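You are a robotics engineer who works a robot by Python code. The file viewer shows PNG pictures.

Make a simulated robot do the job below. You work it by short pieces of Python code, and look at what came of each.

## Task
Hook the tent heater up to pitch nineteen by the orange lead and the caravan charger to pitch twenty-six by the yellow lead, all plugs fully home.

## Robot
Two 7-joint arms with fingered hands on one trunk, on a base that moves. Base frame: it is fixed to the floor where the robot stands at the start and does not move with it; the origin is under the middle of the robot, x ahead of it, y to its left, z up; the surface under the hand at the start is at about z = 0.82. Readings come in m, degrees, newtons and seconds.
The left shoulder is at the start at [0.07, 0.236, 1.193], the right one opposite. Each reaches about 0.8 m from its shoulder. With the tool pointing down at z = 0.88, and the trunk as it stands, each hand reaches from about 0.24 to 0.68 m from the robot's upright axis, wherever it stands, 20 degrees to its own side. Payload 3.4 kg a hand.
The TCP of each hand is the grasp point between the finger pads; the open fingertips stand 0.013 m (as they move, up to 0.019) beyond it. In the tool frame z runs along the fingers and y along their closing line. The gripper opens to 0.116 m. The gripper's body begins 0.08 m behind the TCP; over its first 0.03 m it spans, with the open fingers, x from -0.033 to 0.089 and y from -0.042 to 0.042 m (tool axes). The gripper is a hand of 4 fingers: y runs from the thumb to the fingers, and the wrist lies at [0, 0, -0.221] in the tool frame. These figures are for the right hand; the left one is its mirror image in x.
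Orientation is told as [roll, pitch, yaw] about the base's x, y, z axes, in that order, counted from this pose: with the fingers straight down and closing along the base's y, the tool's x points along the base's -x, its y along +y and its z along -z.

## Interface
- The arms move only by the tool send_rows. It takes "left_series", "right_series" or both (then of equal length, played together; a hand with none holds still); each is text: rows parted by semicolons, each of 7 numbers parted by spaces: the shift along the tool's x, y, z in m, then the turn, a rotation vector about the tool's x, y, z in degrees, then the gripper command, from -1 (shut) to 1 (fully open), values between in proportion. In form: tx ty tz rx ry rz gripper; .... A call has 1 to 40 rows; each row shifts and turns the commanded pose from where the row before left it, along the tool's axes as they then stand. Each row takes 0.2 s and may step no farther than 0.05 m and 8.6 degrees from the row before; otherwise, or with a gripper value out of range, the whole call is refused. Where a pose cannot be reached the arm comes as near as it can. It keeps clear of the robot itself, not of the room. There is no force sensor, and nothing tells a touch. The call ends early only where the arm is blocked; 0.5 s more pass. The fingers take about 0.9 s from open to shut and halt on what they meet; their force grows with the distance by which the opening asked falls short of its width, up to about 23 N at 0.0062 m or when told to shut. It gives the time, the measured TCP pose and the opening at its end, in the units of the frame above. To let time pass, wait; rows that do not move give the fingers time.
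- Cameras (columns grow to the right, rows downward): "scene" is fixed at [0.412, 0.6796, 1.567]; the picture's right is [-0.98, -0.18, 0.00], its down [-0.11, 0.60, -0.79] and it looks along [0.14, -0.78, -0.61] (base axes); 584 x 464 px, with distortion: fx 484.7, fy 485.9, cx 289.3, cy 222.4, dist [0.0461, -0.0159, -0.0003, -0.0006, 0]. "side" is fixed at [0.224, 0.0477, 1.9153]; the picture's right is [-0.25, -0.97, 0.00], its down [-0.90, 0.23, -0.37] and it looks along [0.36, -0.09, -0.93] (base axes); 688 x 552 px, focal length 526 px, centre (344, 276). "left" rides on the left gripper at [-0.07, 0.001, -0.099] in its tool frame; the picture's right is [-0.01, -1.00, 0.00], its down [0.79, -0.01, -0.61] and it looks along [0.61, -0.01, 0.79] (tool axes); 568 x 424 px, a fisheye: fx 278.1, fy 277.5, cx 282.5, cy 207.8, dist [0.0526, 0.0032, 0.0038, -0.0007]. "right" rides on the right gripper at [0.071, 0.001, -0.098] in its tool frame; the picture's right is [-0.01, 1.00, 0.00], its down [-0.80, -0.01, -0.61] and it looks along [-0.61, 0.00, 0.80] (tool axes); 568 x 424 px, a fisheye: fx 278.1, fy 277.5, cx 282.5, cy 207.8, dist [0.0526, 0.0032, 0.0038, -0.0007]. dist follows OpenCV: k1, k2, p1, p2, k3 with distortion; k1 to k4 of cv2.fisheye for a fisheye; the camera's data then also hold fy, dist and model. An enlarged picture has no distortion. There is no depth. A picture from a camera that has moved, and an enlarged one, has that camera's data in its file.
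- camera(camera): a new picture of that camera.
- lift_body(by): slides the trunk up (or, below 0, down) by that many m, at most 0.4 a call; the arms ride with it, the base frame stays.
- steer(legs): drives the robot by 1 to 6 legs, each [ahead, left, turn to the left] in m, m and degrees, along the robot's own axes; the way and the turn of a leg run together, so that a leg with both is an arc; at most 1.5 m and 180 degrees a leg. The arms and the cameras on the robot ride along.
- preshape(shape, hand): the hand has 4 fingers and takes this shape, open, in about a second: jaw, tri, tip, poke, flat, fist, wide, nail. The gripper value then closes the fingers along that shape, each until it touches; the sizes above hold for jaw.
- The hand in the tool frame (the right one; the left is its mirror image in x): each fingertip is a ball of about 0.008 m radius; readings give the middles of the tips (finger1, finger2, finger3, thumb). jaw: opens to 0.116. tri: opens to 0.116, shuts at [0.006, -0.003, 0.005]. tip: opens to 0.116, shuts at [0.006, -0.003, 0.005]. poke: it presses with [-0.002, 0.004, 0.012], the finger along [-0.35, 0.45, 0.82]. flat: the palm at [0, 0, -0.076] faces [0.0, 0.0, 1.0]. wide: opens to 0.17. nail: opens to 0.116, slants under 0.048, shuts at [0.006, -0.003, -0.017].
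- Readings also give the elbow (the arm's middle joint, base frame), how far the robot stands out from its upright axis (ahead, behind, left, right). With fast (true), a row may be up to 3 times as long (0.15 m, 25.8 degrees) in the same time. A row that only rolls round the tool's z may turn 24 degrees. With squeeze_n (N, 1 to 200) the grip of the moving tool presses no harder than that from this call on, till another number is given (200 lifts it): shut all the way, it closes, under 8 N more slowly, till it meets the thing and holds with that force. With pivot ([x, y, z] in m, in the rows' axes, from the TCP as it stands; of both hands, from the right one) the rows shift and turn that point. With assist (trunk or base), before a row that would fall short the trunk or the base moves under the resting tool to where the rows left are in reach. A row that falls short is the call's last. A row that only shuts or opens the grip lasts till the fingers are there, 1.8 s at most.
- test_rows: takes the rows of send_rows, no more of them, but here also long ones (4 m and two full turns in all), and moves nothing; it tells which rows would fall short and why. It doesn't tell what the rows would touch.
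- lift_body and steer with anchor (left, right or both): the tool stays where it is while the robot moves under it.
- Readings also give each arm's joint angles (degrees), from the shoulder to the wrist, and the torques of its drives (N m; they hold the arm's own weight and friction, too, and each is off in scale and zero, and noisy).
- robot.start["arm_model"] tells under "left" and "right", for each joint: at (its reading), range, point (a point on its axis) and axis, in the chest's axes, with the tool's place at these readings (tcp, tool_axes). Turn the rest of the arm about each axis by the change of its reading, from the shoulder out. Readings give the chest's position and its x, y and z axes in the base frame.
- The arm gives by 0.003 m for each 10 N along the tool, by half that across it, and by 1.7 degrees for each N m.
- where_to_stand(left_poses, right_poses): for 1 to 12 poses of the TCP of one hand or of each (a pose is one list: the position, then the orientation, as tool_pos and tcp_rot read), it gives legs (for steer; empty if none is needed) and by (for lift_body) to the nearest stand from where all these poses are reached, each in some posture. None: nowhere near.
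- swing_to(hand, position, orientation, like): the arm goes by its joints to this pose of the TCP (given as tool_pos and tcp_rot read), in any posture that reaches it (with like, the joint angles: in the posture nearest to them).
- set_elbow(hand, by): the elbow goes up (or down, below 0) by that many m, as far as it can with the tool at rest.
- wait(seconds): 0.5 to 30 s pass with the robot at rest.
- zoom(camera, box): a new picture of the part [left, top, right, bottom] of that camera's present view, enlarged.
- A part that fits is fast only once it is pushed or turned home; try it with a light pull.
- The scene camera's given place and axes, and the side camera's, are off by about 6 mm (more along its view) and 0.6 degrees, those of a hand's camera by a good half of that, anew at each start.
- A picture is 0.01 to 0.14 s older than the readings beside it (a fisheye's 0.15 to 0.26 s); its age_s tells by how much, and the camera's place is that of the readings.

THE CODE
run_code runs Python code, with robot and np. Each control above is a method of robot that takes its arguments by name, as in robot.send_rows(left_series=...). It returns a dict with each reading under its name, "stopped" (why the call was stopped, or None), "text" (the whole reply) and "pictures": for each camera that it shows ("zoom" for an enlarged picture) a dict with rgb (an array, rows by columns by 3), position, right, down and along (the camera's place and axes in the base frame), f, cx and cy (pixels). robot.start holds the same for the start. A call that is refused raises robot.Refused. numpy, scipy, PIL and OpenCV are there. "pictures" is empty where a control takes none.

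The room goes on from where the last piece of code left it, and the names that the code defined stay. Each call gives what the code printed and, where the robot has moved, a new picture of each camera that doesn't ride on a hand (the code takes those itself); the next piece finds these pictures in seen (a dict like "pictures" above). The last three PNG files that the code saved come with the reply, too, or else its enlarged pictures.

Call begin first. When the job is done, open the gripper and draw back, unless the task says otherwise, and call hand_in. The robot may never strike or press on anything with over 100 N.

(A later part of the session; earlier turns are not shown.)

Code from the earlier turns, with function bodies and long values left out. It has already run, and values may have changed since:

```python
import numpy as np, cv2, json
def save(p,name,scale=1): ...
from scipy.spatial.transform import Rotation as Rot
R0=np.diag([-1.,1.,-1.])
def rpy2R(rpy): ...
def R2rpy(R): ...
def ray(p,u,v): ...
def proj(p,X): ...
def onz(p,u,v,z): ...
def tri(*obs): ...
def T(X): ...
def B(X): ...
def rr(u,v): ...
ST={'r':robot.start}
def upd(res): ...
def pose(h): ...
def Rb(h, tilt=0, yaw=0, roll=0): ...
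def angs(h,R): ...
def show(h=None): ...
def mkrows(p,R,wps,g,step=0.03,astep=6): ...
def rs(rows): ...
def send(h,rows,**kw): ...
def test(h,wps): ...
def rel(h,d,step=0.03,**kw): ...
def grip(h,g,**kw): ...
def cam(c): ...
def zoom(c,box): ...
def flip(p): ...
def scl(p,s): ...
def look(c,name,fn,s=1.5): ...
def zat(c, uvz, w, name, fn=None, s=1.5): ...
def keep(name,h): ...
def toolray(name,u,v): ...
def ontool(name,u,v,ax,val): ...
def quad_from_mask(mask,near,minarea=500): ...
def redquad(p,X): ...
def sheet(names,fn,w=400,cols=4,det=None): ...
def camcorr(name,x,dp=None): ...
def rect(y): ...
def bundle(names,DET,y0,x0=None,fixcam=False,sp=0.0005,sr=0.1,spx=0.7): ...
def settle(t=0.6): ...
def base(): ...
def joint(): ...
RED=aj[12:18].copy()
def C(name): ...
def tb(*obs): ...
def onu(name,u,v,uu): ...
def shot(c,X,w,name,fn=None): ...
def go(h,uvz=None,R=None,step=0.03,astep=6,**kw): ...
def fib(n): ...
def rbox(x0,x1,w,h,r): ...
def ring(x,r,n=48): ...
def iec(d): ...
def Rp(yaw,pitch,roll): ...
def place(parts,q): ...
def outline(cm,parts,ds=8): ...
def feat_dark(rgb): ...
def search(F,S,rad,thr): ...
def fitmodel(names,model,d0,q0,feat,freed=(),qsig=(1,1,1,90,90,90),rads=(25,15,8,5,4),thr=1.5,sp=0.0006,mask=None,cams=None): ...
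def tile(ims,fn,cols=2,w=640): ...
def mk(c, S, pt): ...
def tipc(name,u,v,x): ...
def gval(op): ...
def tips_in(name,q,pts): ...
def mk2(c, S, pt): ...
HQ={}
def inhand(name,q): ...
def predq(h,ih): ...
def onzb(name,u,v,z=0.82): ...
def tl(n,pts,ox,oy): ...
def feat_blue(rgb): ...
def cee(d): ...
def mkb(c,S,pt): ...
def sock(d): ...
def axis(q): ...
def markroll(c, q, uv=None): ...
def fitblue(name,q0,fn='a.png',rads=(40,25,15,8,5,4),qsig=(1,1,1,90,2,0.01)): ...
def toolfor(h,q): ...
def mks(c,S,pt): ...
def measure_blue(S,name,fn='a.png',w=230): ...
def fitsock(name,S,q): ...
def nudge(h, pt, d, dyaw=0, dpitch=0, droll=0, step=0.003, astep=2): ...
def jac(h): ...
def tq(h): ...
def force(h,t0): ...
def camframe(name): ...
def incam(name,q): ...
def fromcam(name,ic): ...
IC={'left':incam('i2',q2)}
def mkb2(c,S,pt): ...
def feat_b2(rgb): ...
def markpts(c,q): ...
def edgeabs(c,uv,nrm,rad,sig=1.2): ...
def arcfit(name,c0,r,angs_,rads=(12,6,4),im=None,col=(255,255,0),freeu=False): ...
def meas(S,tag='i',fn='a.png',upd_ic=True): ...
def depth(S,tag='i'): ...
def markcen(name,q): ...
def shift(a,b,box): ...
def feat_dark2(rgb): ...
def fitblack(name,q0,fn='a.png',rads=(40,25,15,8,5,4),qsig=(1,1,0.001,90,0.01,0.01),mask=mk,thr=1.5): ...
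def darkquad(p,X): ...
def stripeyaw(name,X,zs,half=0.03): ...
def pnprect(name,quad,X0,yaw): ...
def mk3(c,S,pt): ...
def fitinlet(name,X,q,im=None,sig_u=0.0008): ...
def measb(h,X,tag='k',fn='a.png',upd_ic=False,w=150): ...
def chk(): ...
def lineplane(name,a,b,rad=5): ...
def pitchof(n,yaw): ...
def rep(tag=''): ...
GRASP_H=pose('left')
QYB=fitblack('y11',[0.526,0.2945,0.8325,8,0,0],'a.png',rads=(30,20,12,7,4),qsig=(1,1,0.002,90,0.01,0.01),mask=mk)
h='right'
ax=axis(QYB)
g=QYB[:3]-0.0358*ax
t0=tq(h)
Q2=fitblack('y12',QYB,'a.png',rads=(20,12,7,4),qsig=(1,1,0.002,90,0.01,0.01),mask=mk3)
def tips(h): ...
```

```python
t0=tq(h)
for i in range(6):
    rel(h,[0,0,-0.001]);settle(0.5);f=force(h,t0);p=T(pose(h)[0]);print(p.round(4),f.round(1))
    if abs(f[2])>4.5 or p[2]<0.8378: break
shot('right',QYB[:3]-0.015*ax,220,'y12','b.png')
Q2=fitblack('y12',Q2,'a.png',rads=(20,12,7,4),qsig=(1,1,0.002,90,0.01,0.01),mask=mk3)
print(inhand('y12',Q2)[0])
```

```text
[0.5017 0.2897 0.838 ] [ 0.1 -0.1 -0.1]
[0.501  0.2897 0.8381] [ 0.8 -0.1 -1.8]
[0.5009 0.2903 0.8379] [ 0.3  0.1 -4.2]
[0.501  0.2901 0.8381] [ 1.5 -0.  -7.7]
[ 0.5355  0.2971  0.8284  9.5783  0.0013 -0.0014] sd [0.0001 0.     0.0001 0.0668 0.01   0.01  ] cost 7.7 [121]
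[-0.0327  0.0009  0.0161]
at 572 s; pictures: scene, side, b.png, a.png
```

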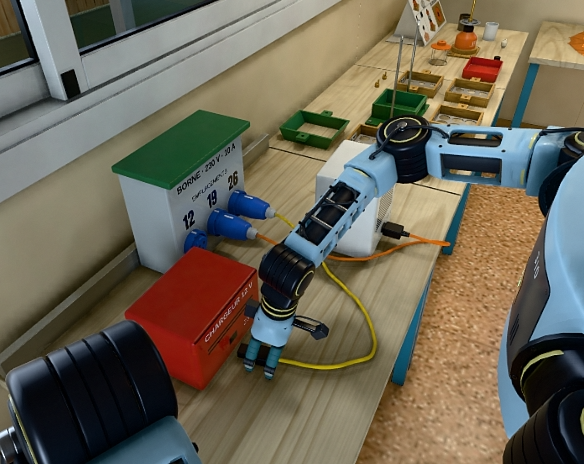

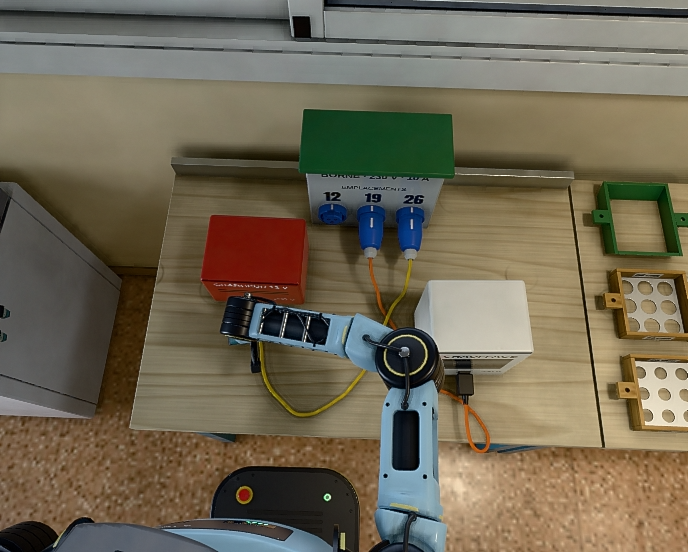

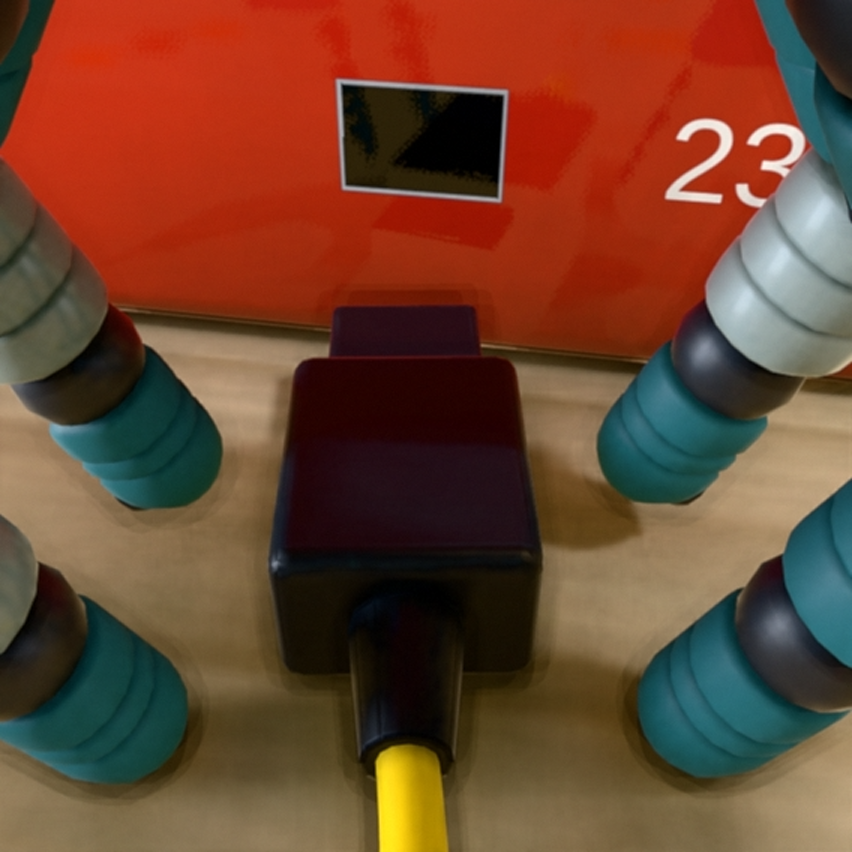

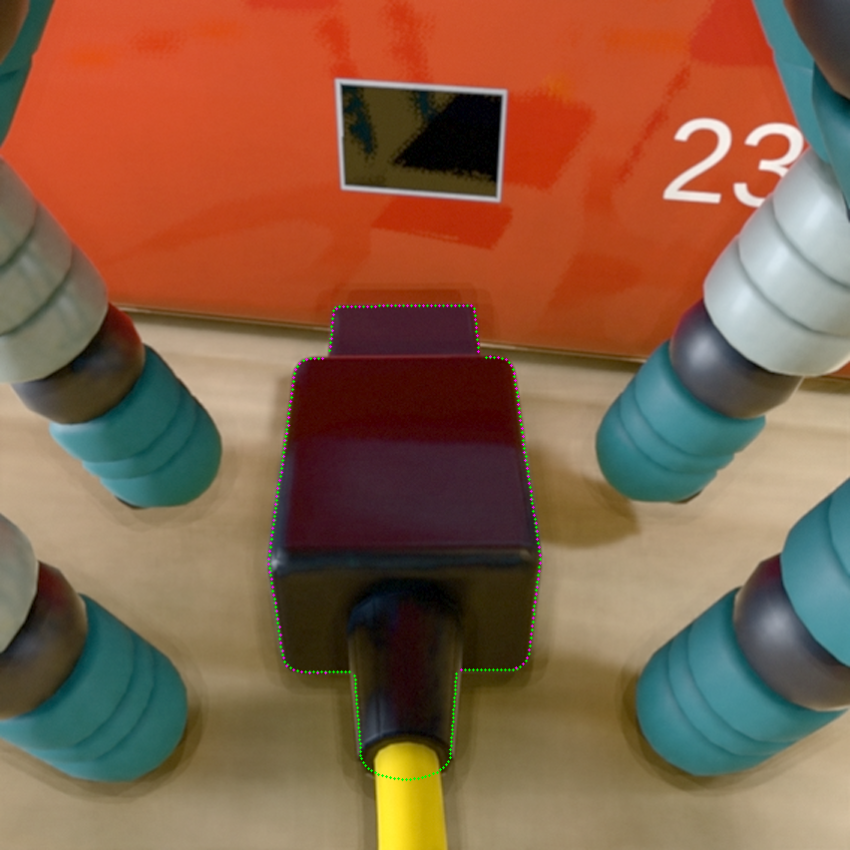

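```python
rel(h,[0,0,0.0032]);settle(0.5);print(T(pose(h)[0]).round(4),force(h,t0).round(1))
grip(h,gval(0.035));grip(h,-1,squeeze_n=8);settle();show(h);print(tips(h))
grip(h,-1,squeeze_n=200);settle();show(h);print(tips(h),force(h,t0).round(1))
shot('right',QYB[:3]-0.015*ax,220,'y13','b.png')
Q3=fitblack('y13',Q2,'a.png',rads=(20,12,7,4),qsig=(1,1,0.002,90,2,1),mask=mk3)
HQ[h]=inhand('y13',Q3);IC[h]=incam('y13',Q3);print(HQ[h][0])
```

```text
[0.5009 0.2904 0.8382] [ 0.5  0.7 -2.2]
right uvz [0.5004 0.2898 0.8393] tilt,yaw,roll [10.9 10.  -0.2] open 0.0174 q [82.9, 10.8, -106.4, 85.6, 73.2, -68.1, -19.3] elbow [0.364 0.007 1.156]
{'right_fingertips': [[0.019, 0.0259, 0.0034], [-0.0184, 0.0256, 0.0047], [-0.0198, -0.0263, 0.0048], [0.0188, -0.0073, 0.0055]]}
right uvz [0.5009 0.2901 0.8375] tilt,yaw,roll [11.1 10.  -0.1] open 0.0159 q [82.8, 10.9, -106.4, 85.7, 72.9, -67.8, -19.1] elbow [0.365 0.01  1.153]
{'right_fingertips': [[0.0191, 0.017, 0.002], [-0.019, 0.0227, 0.0037], [-0.0191, -0.0194, 0.004], [0.0192, -0.0052, 0.0031]]} [-0.1  0.1 -0.3]
[ 0.5343  0.2957  0.8289  1.8133 -1.9699 -0.6429] sd [0.0002 0.     0.0001 0.0986 0.1889 0.288 ] cost 3.5 [71]
[-0.0316 -0.0003  0.015 ]
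at 576 s; pictures: scene, side, b.png, a.png
```

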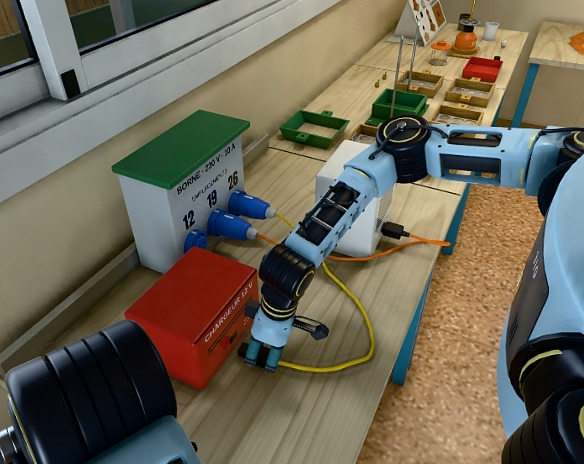

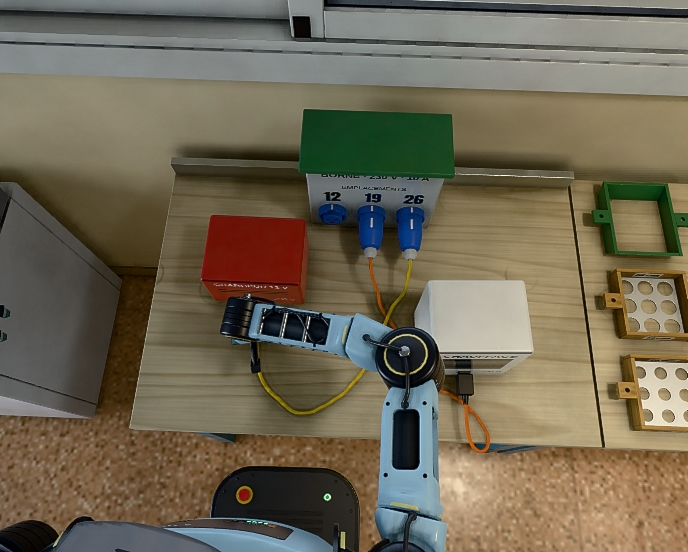

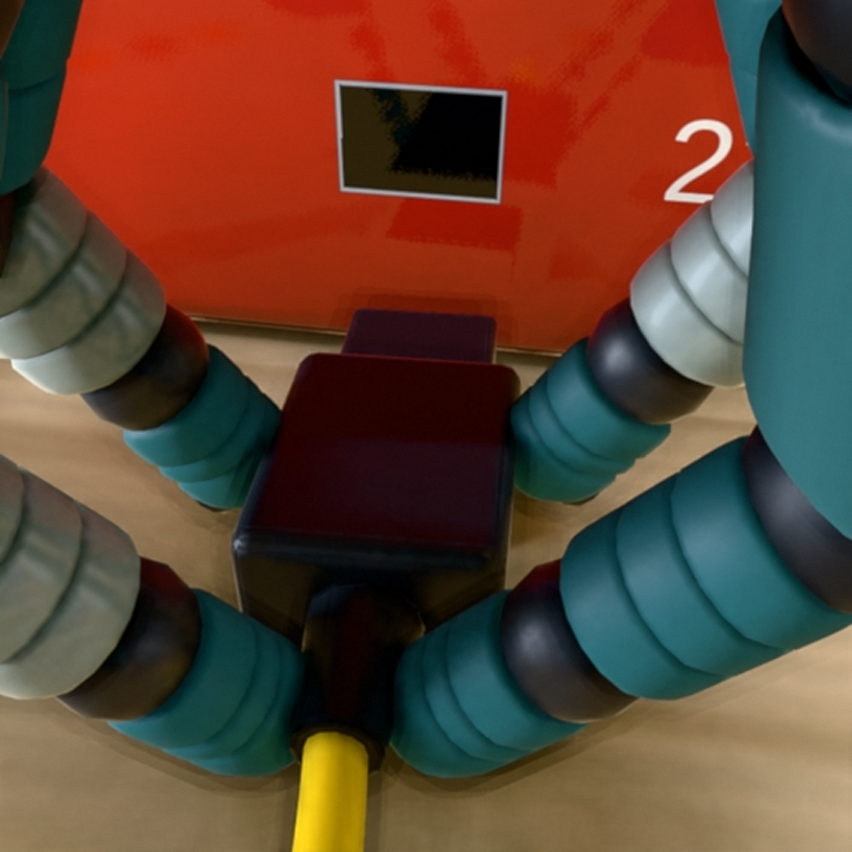

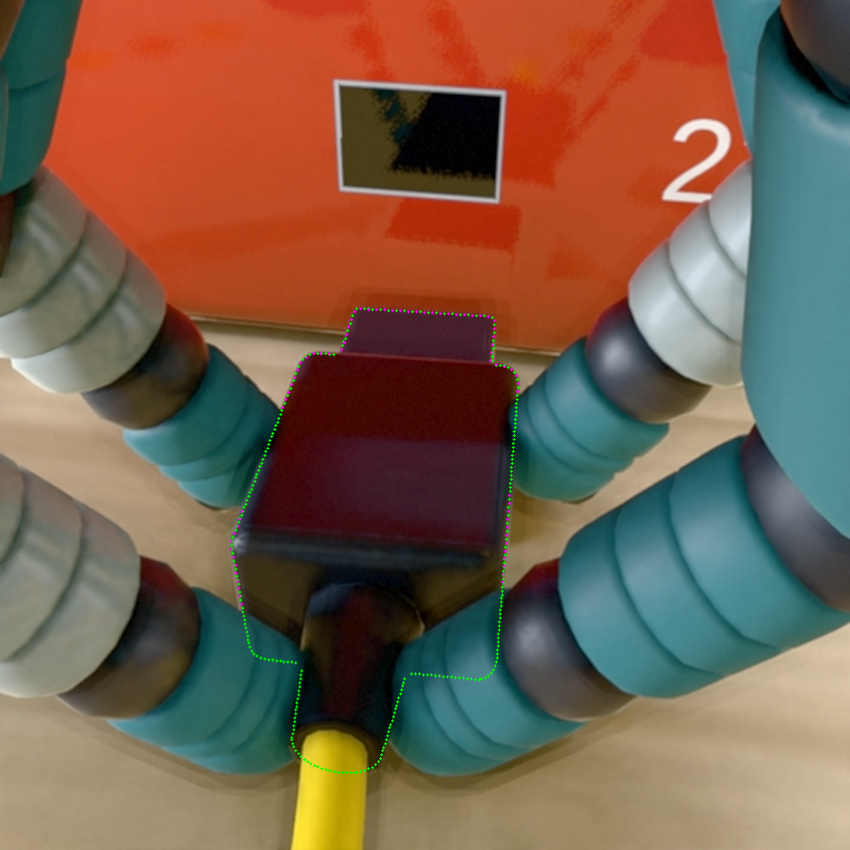

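```python
YAW=-1.06;RS=Rp(YAW,0,0);XC=np.array(RED[:3])
refC=zat('side',[0.63,0.30,0.948],150,'refC')
refC2=zat('scene',[0.563,0.33,0.89],98,'refC2')
rel(h,[-0.006,0,0.012],step=0.004)
q=np.r_[XC-RS@np.array([0.0182+0.012,0,0.0018]),YAW,0,0]
p,R=toolfor(h,q);print(p)
go(h,p,R,step=0.005,astep=1.5);settle();t0=tq(h);show(h);print(tips(h))
q,tip,d=measb(h,XC,'k','a.png',upd_ic=True,w=170);HQ[h]=inhand('k',q)
zat('scene',[0.53,0.298,0.86],110,'y14c','c.png')
```

```text
[0.4986 0.296  0.8653]
right uvz [0.4986 0.2962 0.8659] tilt,yaw,roll [13.2  6.9  0.5] open 0.0158 q [85.4, 11.7, -104.6, 90.2, 71.8, -70.5, -12.8] elbow [0.365 0.004 1.166]
{'right_fingertips': [[0.0191, 0.017, 0.002], [-0.019, 0.0227, 0.0037], [-0.0191, -0.0194, 0.004], [0.0177, -0.0051, 0.0037]]}
inlet [0.5625 0.2994 0.8599] [22, 8, 22, 0] | tip rel mm [-12.15   0.77   0.91] ang [ 0.49 -0.35  0.65] slip mm [-0.51 -0.05  0.49] [72] force [0. 0. 0.]
at 580 s; pictures: scene, side, a.png, c.png
```

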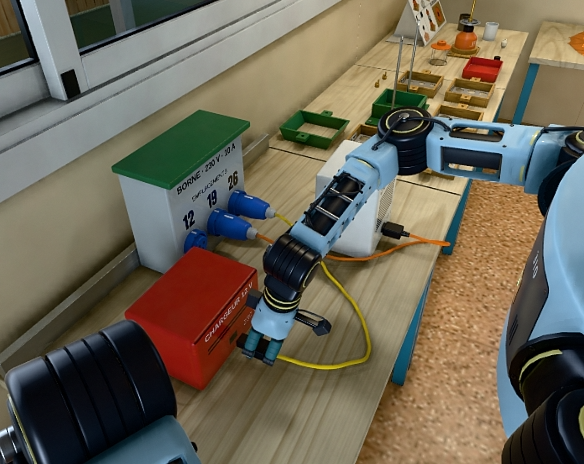

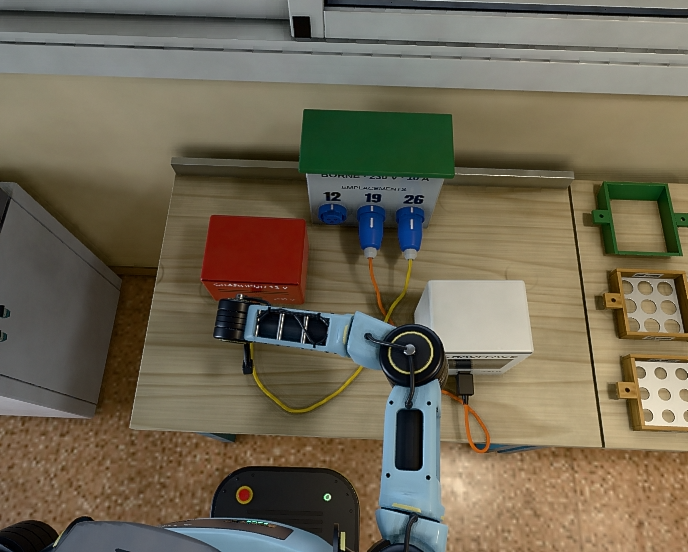

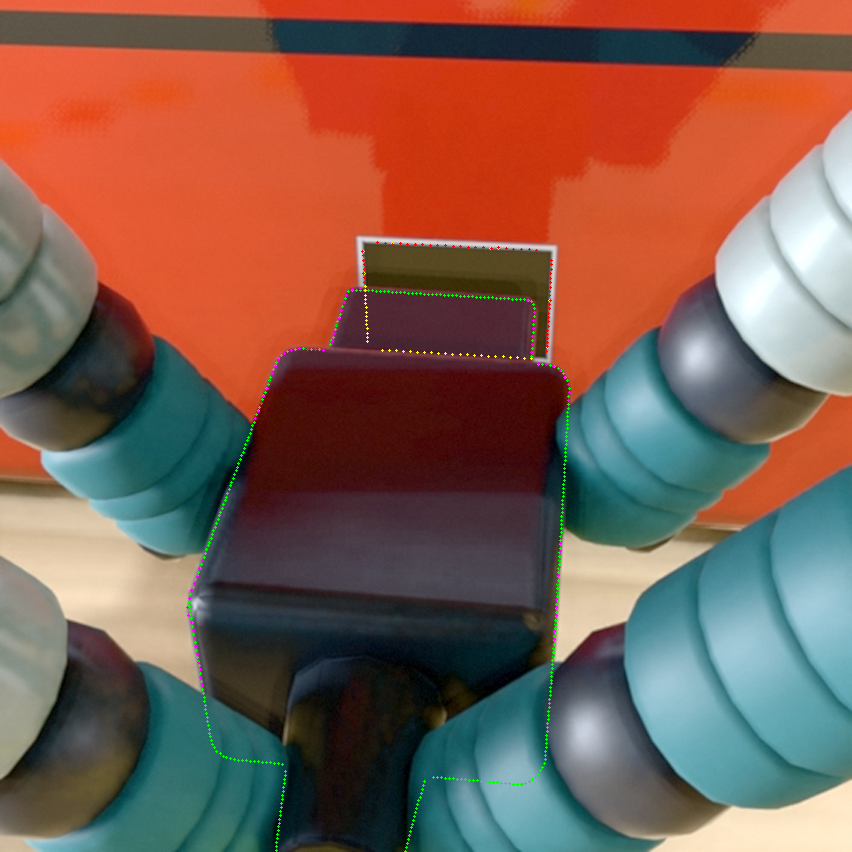

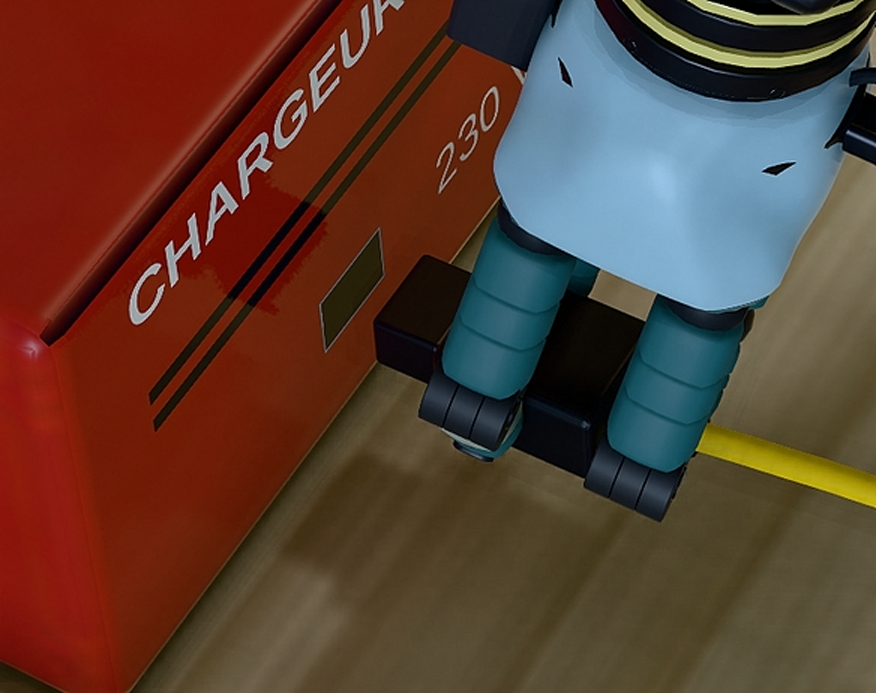

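```python
nudge(h,tip,[0.010,-0.0007,-0.0027],dyaw=-0.5,dpitch=0.3,droll=-0.5);settle()
q,tip,d=measb(h,XC,'k','a.png',upd_ic=True,w=130);HQ[h]=inhand('k',q)
zat('scene',[0.555,0.298,0.86],50,'y15c','c.png')
zat('side',[0.555,0.298,0.86],70,'y15s','b.png')
```

```text
inlet [0.5628 0.299  0.8597] [22, 5, 19, 0] | tip rel mm [-1.36  1.17 -3.18] ang [ 0.26 -0.52  0.3 ] slip mm [ 0.12  0.04 -0.13] [93] force [-0.1 -0.1  0.4]
at 582 s; pictures: scene, side, a.png, c.png, b.png
```

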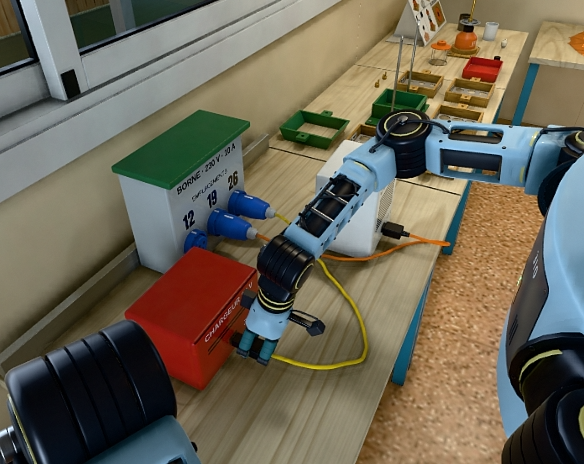

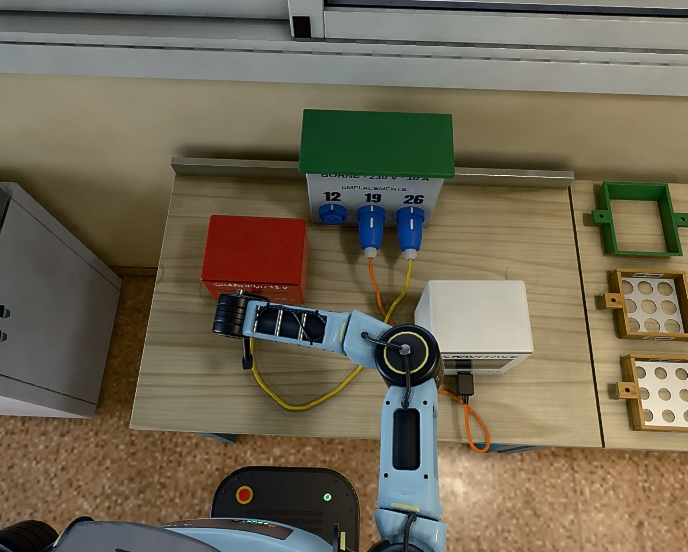

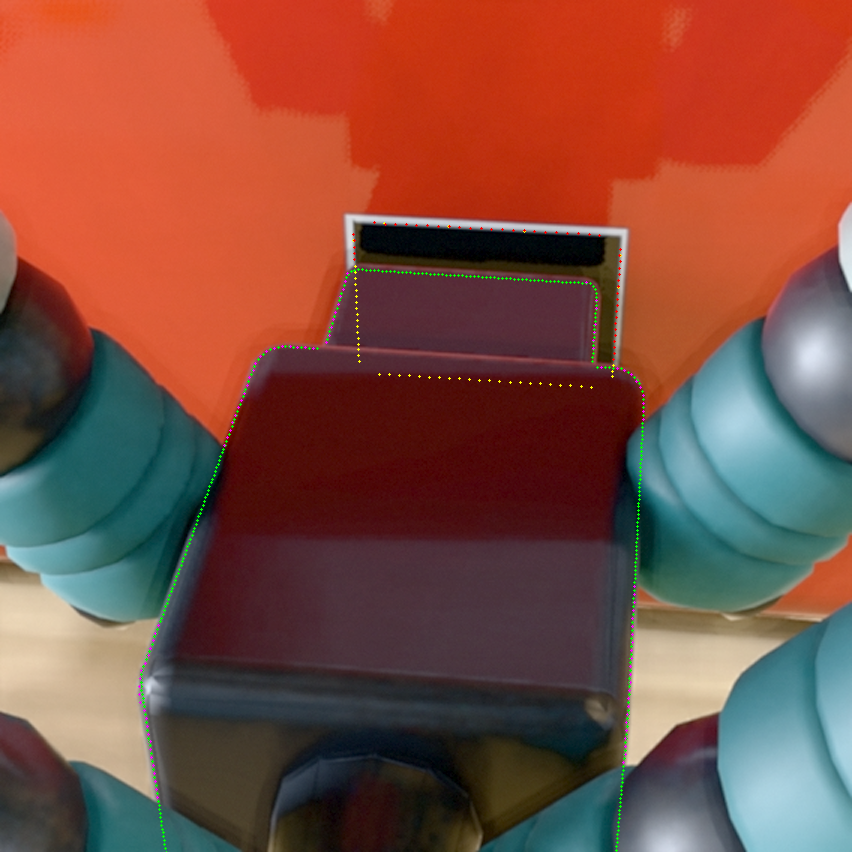

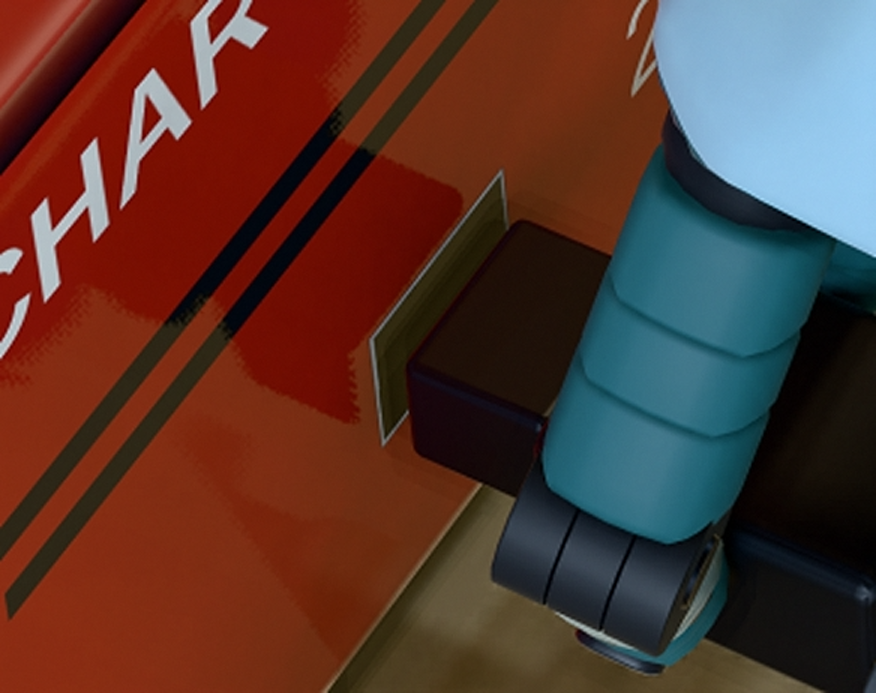

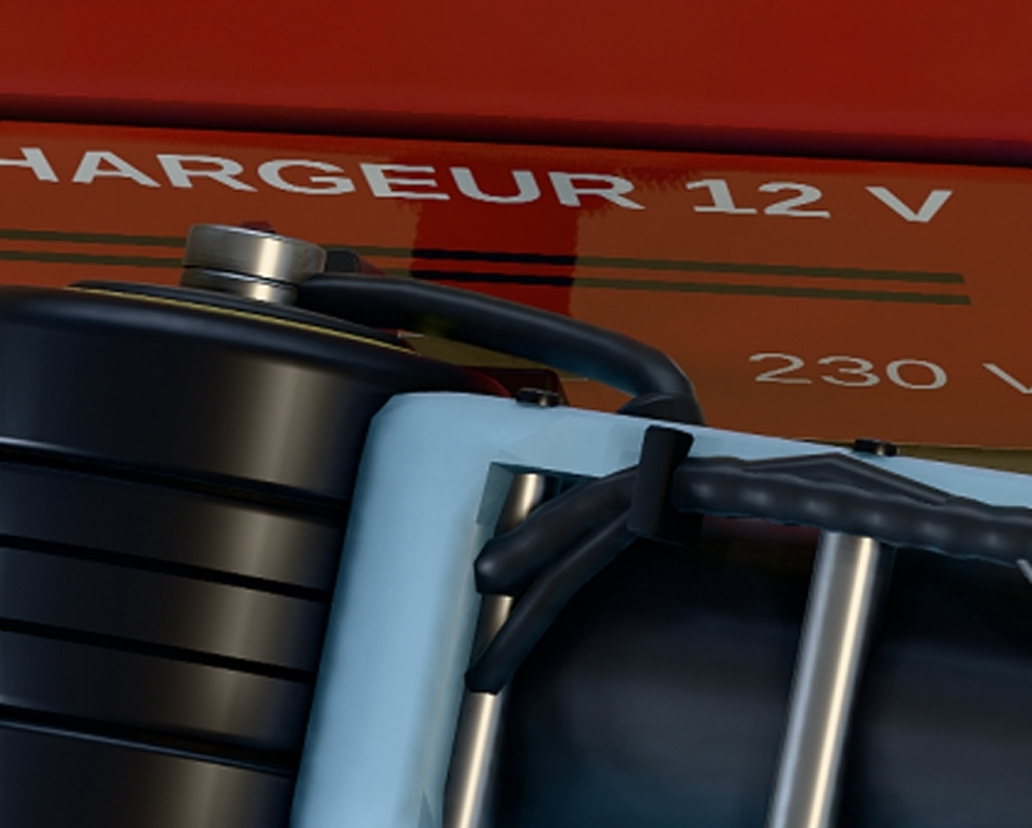

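```python
nudge(h,tip,[0.001,-0.0011,0.0015],dyaw=-0.2,dpitch=0.4,droll=-0.2);settle()
q,tip,d=measb(h,XC,'k','a.png',w=130)
for i in range(3):
    e=np.array([0,0,-0.0016])-d
    if abs(e[1])<0.0005 and abs(e[2])<0.0006: break
    nudge(h,tip,[0,0.8*e[1],0.8*e[2]]);settle();q,tip,d=measb(h,XC,'k','a.png',w=130)
zat('scene',[0.555,0.298,0.86],50,'y15c','c.png')
```

```text
inlet [0.5619 0.2987 0.8603] [22, 4, 15, 0] | tip rel mm [-0.35  0.01 -1.43] ang [-0.07 -0.2   0.14] slip mm [ 0.06 -0.01 -0.03] [92] force [-0.1 -0.1  0.2]
at 583 s; pictures: scene, side, a.png, c.png
```

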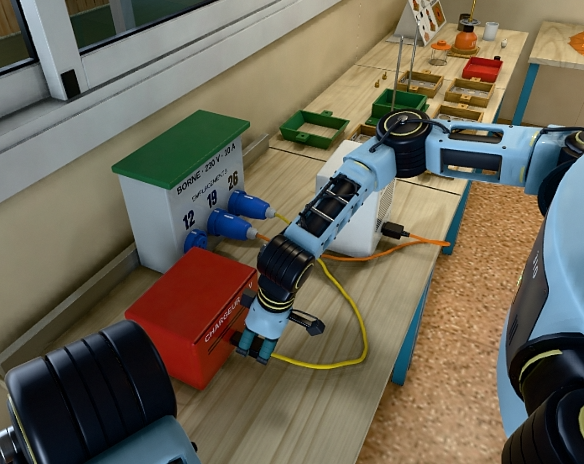

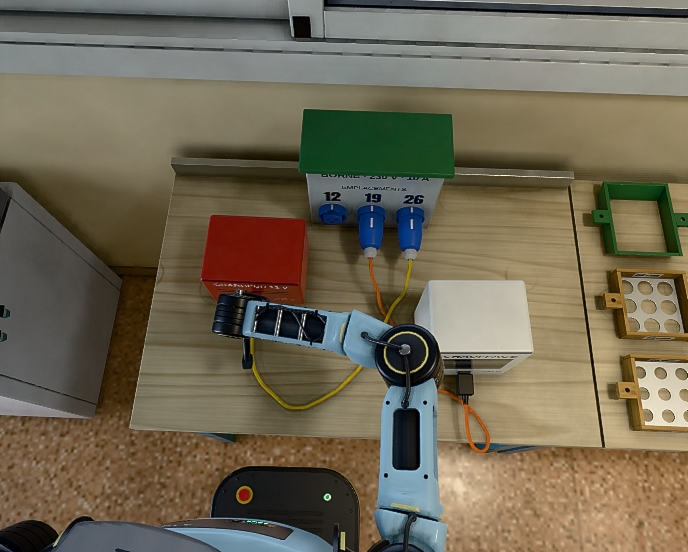

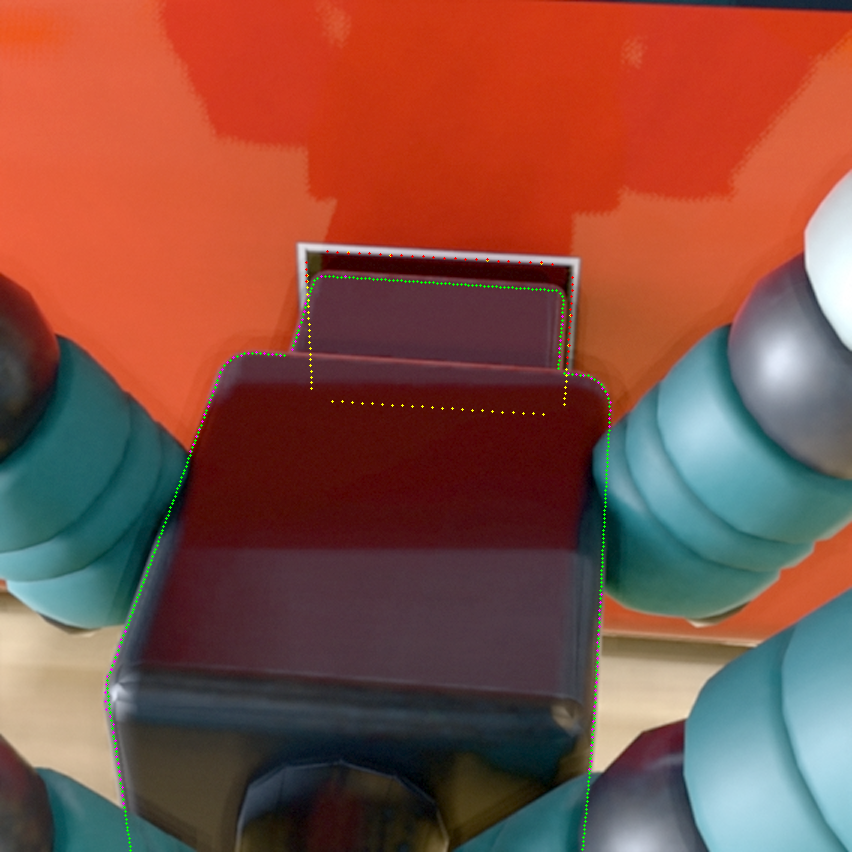

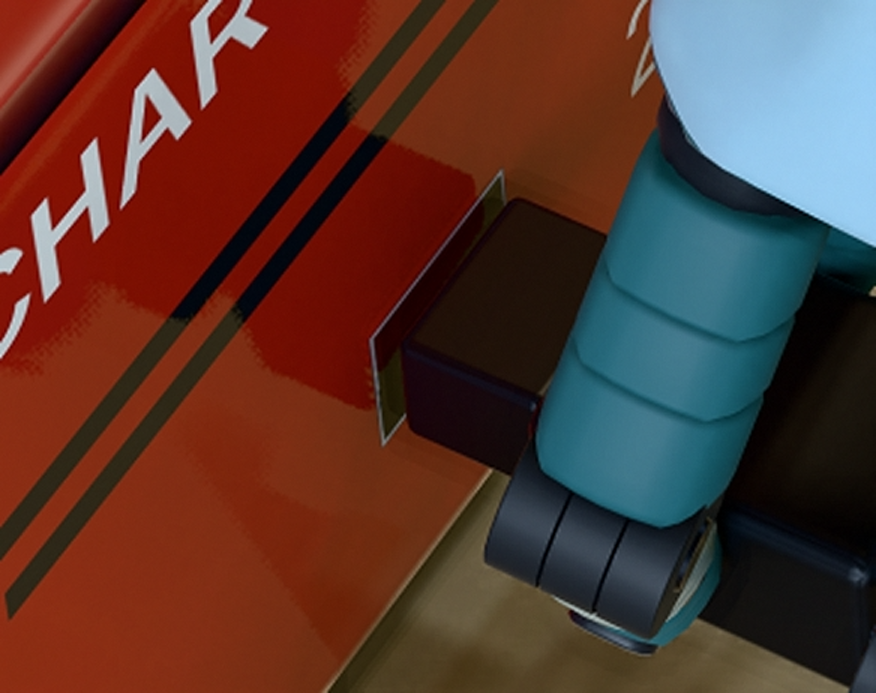

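```python
t0=tq(h);p0=T(pose(h)[0])
refY=zat('scene',[0.555,0.298,0.86],50,'refY')
for i in range(8):
    nudge(h,tip,[0.002,0,0],step=0.001);settle(0.5);f=force(h,t0)
    z=zat('scene',[0.555,0.298,0.86],50,'y16c','c.png')
    print(i,((T(pose(h)[0])-p0)*1e3).round(1),f.round(1),shift(refY['rgb'] if isinstance(refY,dict) else refY,z['rgb'],(20,20,280,330)) if False else '')
    if f[0]>7.5: break
q,tip,d=measb(h,XC,'k','a.png',w=130)
```

```text
0 [1.1 0.6 0.1] [ 0.2 -0.  -0.1] 
1 [ 3.1 -1.5  1.3] [ 0.8 -0.   0.7] 
2 [ 5.5  0.2 -0.4] [0.6 0.1 1. ] 
3 [6.6 0.2 0.3] [3.2 0.4 1.2] 
4 [8.5 0.8 0.5] [5.6 0.  1.4] 
5 [10.3 -0.9  0.8] [4.5 0.4 1.5] 
6 [12.8  0.1 -0.3] [5.2 0.8 1.6] 
7 [14.1  0.6  0.2] [7.7 1.5 2. ] 
inlet [0.5627 0.2994 0.8596] [0, 0, 0, 0] | tip rel mm [14.   -0.23 -1.4 ] ang [ 0.2  -1.46  0.28] slip mm [ 0.06 -0.02 -0.78] [71] force [7.7 1.5 2. ]
at 593 s; pictures: scene, side, c.png, a.png
```

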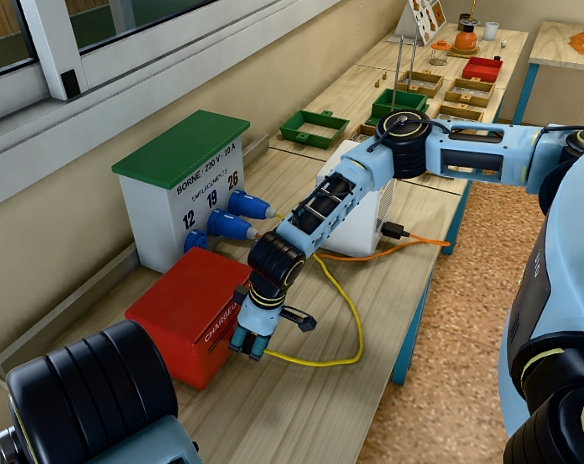

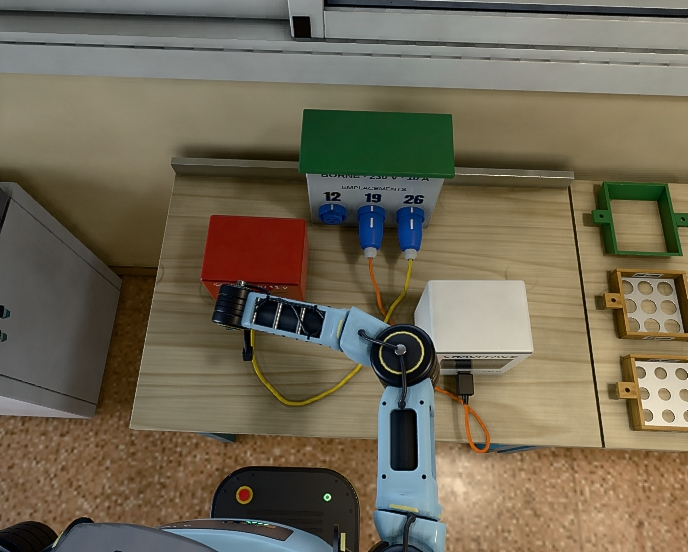

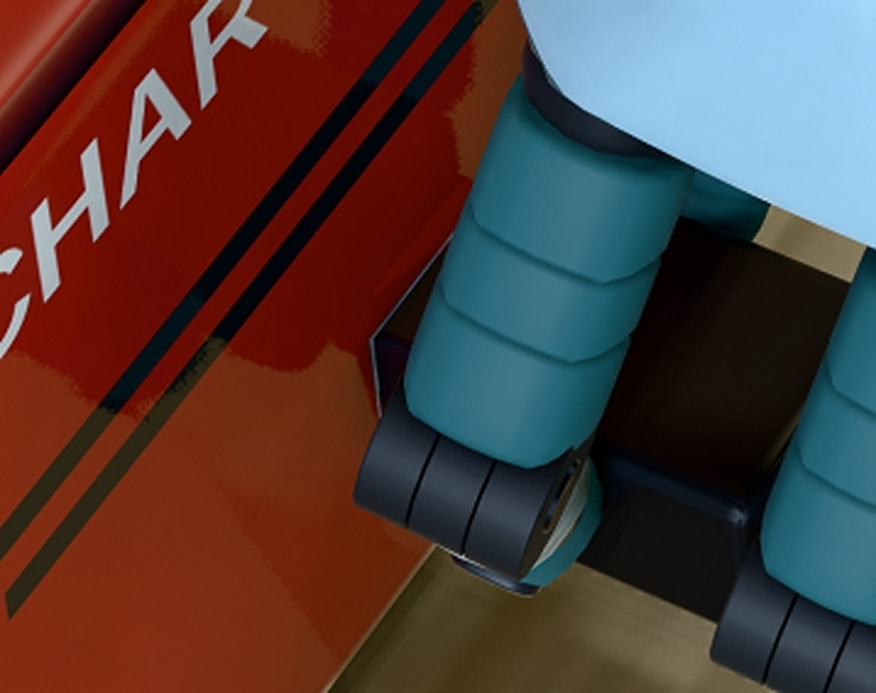

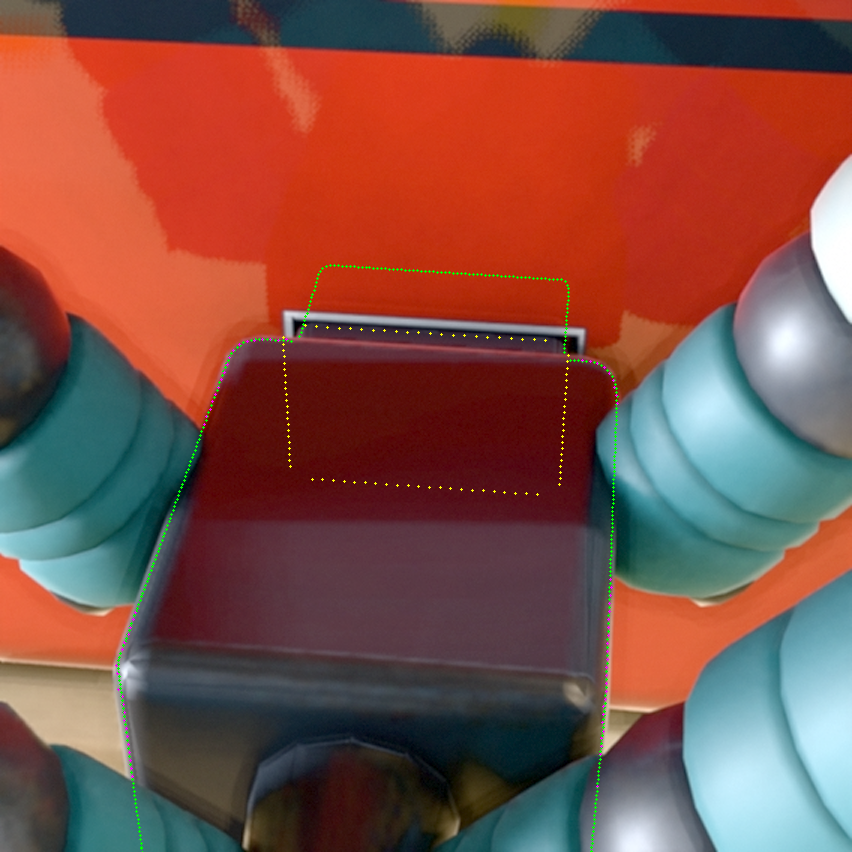

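```python
nudge(h,tip,[-0.0025,0,-0.0006],step=0.001);settle(0.5);print(force(h,t0).round(1))
GRASP_C=(T(pose(h)[0]).copy(),pose(h)[1].copy());show(h)
grip(h,gval(0.036));grip(h,gval(0.052));settle()
shot('right',XC+[-0.025,0,0],200,'y17','a.png')
rel(h,[-0.010,0,0.012],step=0.004);rel(h,[-0.04,0,0.06],step=0.015);settle()
zat('scene',[0.545,0.298,0.86],70,'y17c','c.png')
look('right','y18','b.png')
```

```text
[ 3.8 -0.2  2.2]
right uvz [0.5239 0.2961 0.8647] tilt,yaw,roll [13.4  6.1 -0.4] open 0.015 q [85.0, 9.3, -104.7, 83.1, 73.3, -69.8, -16.8] elbow [0.366 0.015 1.169]
at 601 s; pictures: scene, side, a.png, c.png, b.png
```

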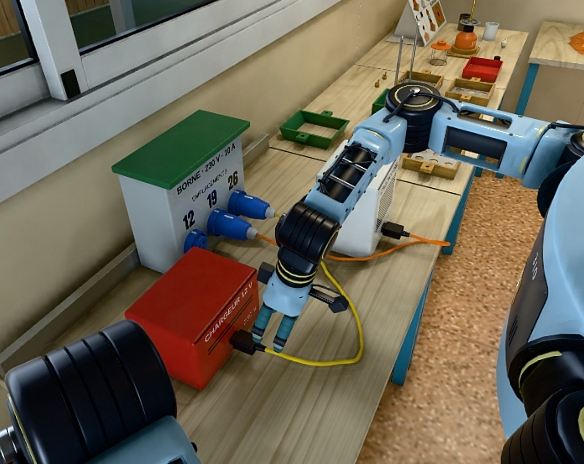

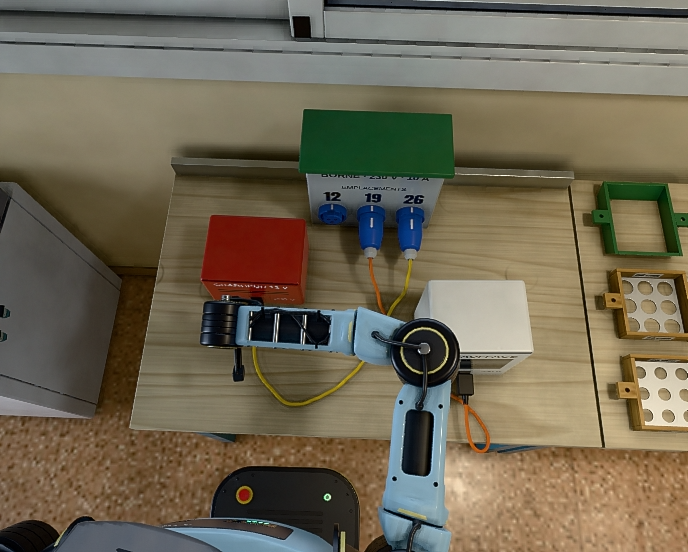

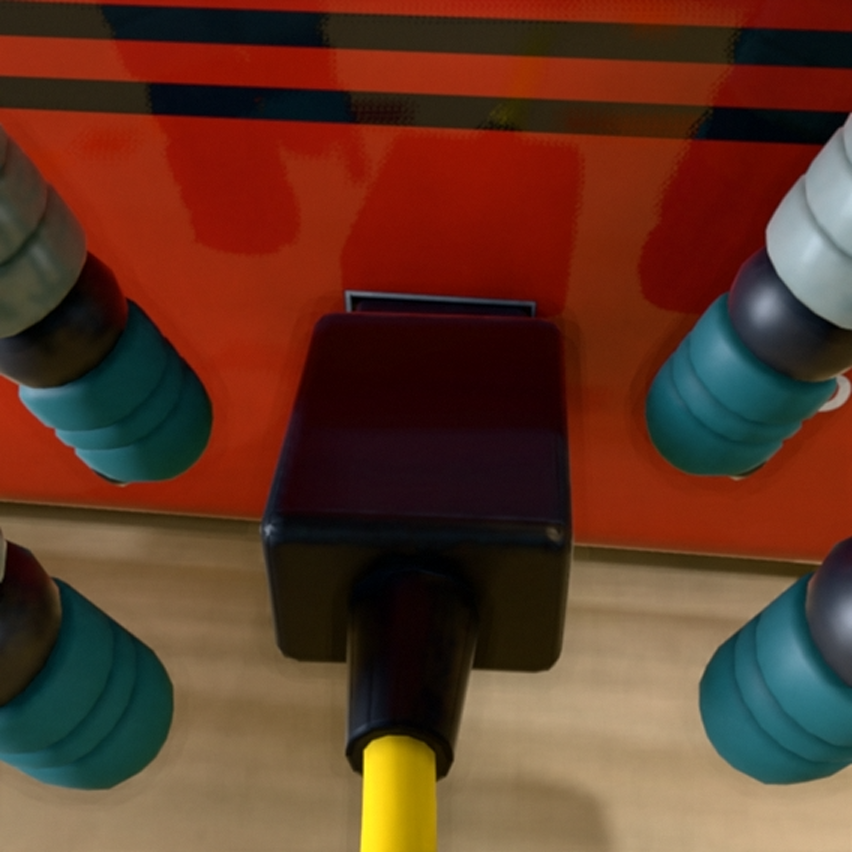

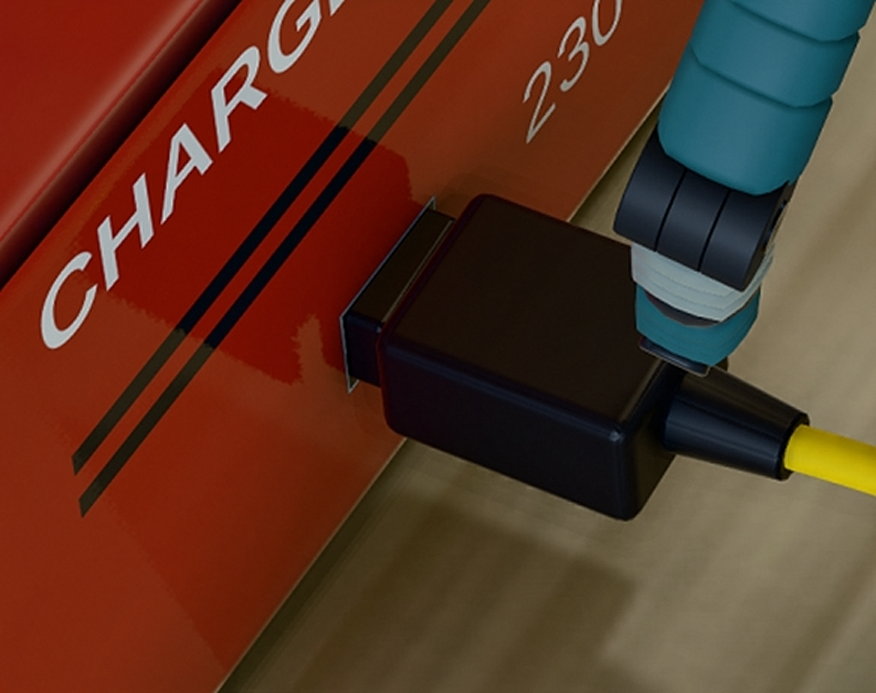

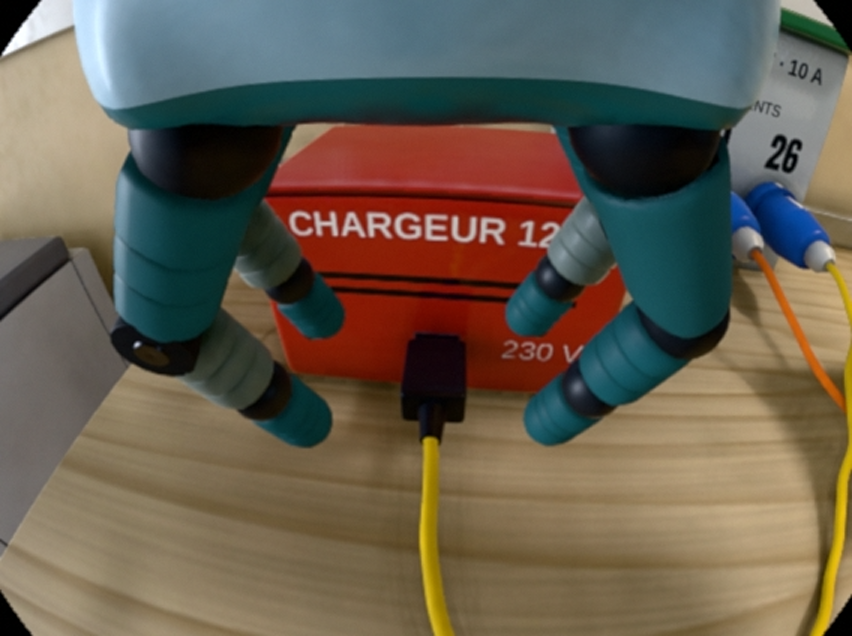

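```python
print(ST['r']['stands out'],ST['r']['trunk travel left (down, up)'],ST['r']['chest position'])
for hh in ('left','right'): print(hh,[j['range'] for j in robot.start['arm_model'][hh]['joints']] if 'joints' in robot.start['arm_model'][hh] else robot.start['arm_model'][hh])
print(GRASP_H)
def R2rpy(R):
    return list(Rot.from_matrix(R@R0.T).as_euler('xyz',degrees=True))
print(R2rpy(pose('right')[1]),ST['r']['right_tcp_rot'])
```

```text
[0.485, 0.263, 0.573, 0.329] [-0.701, 0.239] [0.0985, 0.2517, 1.1929]
left {'at': [119.1, 59.78, -82.71, 107.82, 115.8, -115.22, 144.91], 'range': [[-66.0, 170.0], [-23.0, 147.0], [-147.0, 147.0], [2.0, 144.0], [-164.0, 164.0], [-115.0, 115.0], [-172.0, 172.0]], 'point': [[0.0671, 0.1685, 0.0004], [0.0671, 0.2354, 0.0004], [0.1031, 0.3063, 0.0206], [0.2069, 0.4573, 0.083], [0.2752, 0.4047, 0.1359], [0.3822, 0.2519, 0.2243], [0.3825, 0.2519, 0.1693]], 'axis': [[0.0, -1.0, -0.0006], [-0.4885, -0.0005, 0.8726], [-0.4392, -0.8639, -0.2464], [0.5802, -0.0633, -0.812], [-0.5186, 0.7401, -0.4282], [-0.818, -0.5752, -0.0036], [-0.0042, -0.0001, 1.0]], 'slides': [False, False, False, False, False, False, False], 'tcp': [0.3832, 0.252, 0.0029], 'tool_axes': [[-1.0, -0.0004, -0.0042], [-0.0004, 1.0, 0.0001], [0.0042, 0.0001, -1.0]]}
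right {'at': [129.6, 28.44, -84.59, 84.64, 125.19, -115.17, -24.02], 'range': [[-66.0, 170.0], [-23.0, 147.0], [-147.0, 147.0], [2.0, 144.0], [-164.0, 164.0], [-115.0, 115.0], [-172.0, 172.0]], 'point': [[0.0671, -0.1699, 0.0002], [0.0671, -0.2368, 0.0001], [0.1225, -0.2759, 0.0462], [0.2607, -0.3421, 0.1646], [0.3148, -0.2777, 0.2211], [0.3903, -0.1071, 0.3092], [0.3906, -0.1071, 0.2542]], 'axis': [[0.0, -1.0, -0.0006], [0.6393, 0.0005, -0.7689], [0.6761, -0.4766, 0.5619], [-0.671, -0.0833, 0.7368], [0.3661, 0.8268, 0.427], [0.9136, -0.4066, 0.0039], [0.0043, 0.0001, -1.0]], 'slides': [False, False, False, False, False, False, False], 'tcp': [0.3913, -0.107, 0.0878], 'tool_axes': [[-1.0, -0.0006, -0.0043], [-0.0006, 1.0, 0.0001], [0.0043, 0.0001, -1.0]]}
(array([ 0.3284, -0.2359,  0.8633]), array([[ 0.9406, -0.2005,  0.274 ],
       [-0.1982, -0.9795, -0.0363],
       [ 0.2756, -0.0201, -0.9611]]))
[np.float64(-0.19999999999999948), np.float64(-13.700000000000001), np.float64(-9.8)] [-0.2, -13.7, -9.8]
at 601 s; pictures: none, as the robot has not moved
```

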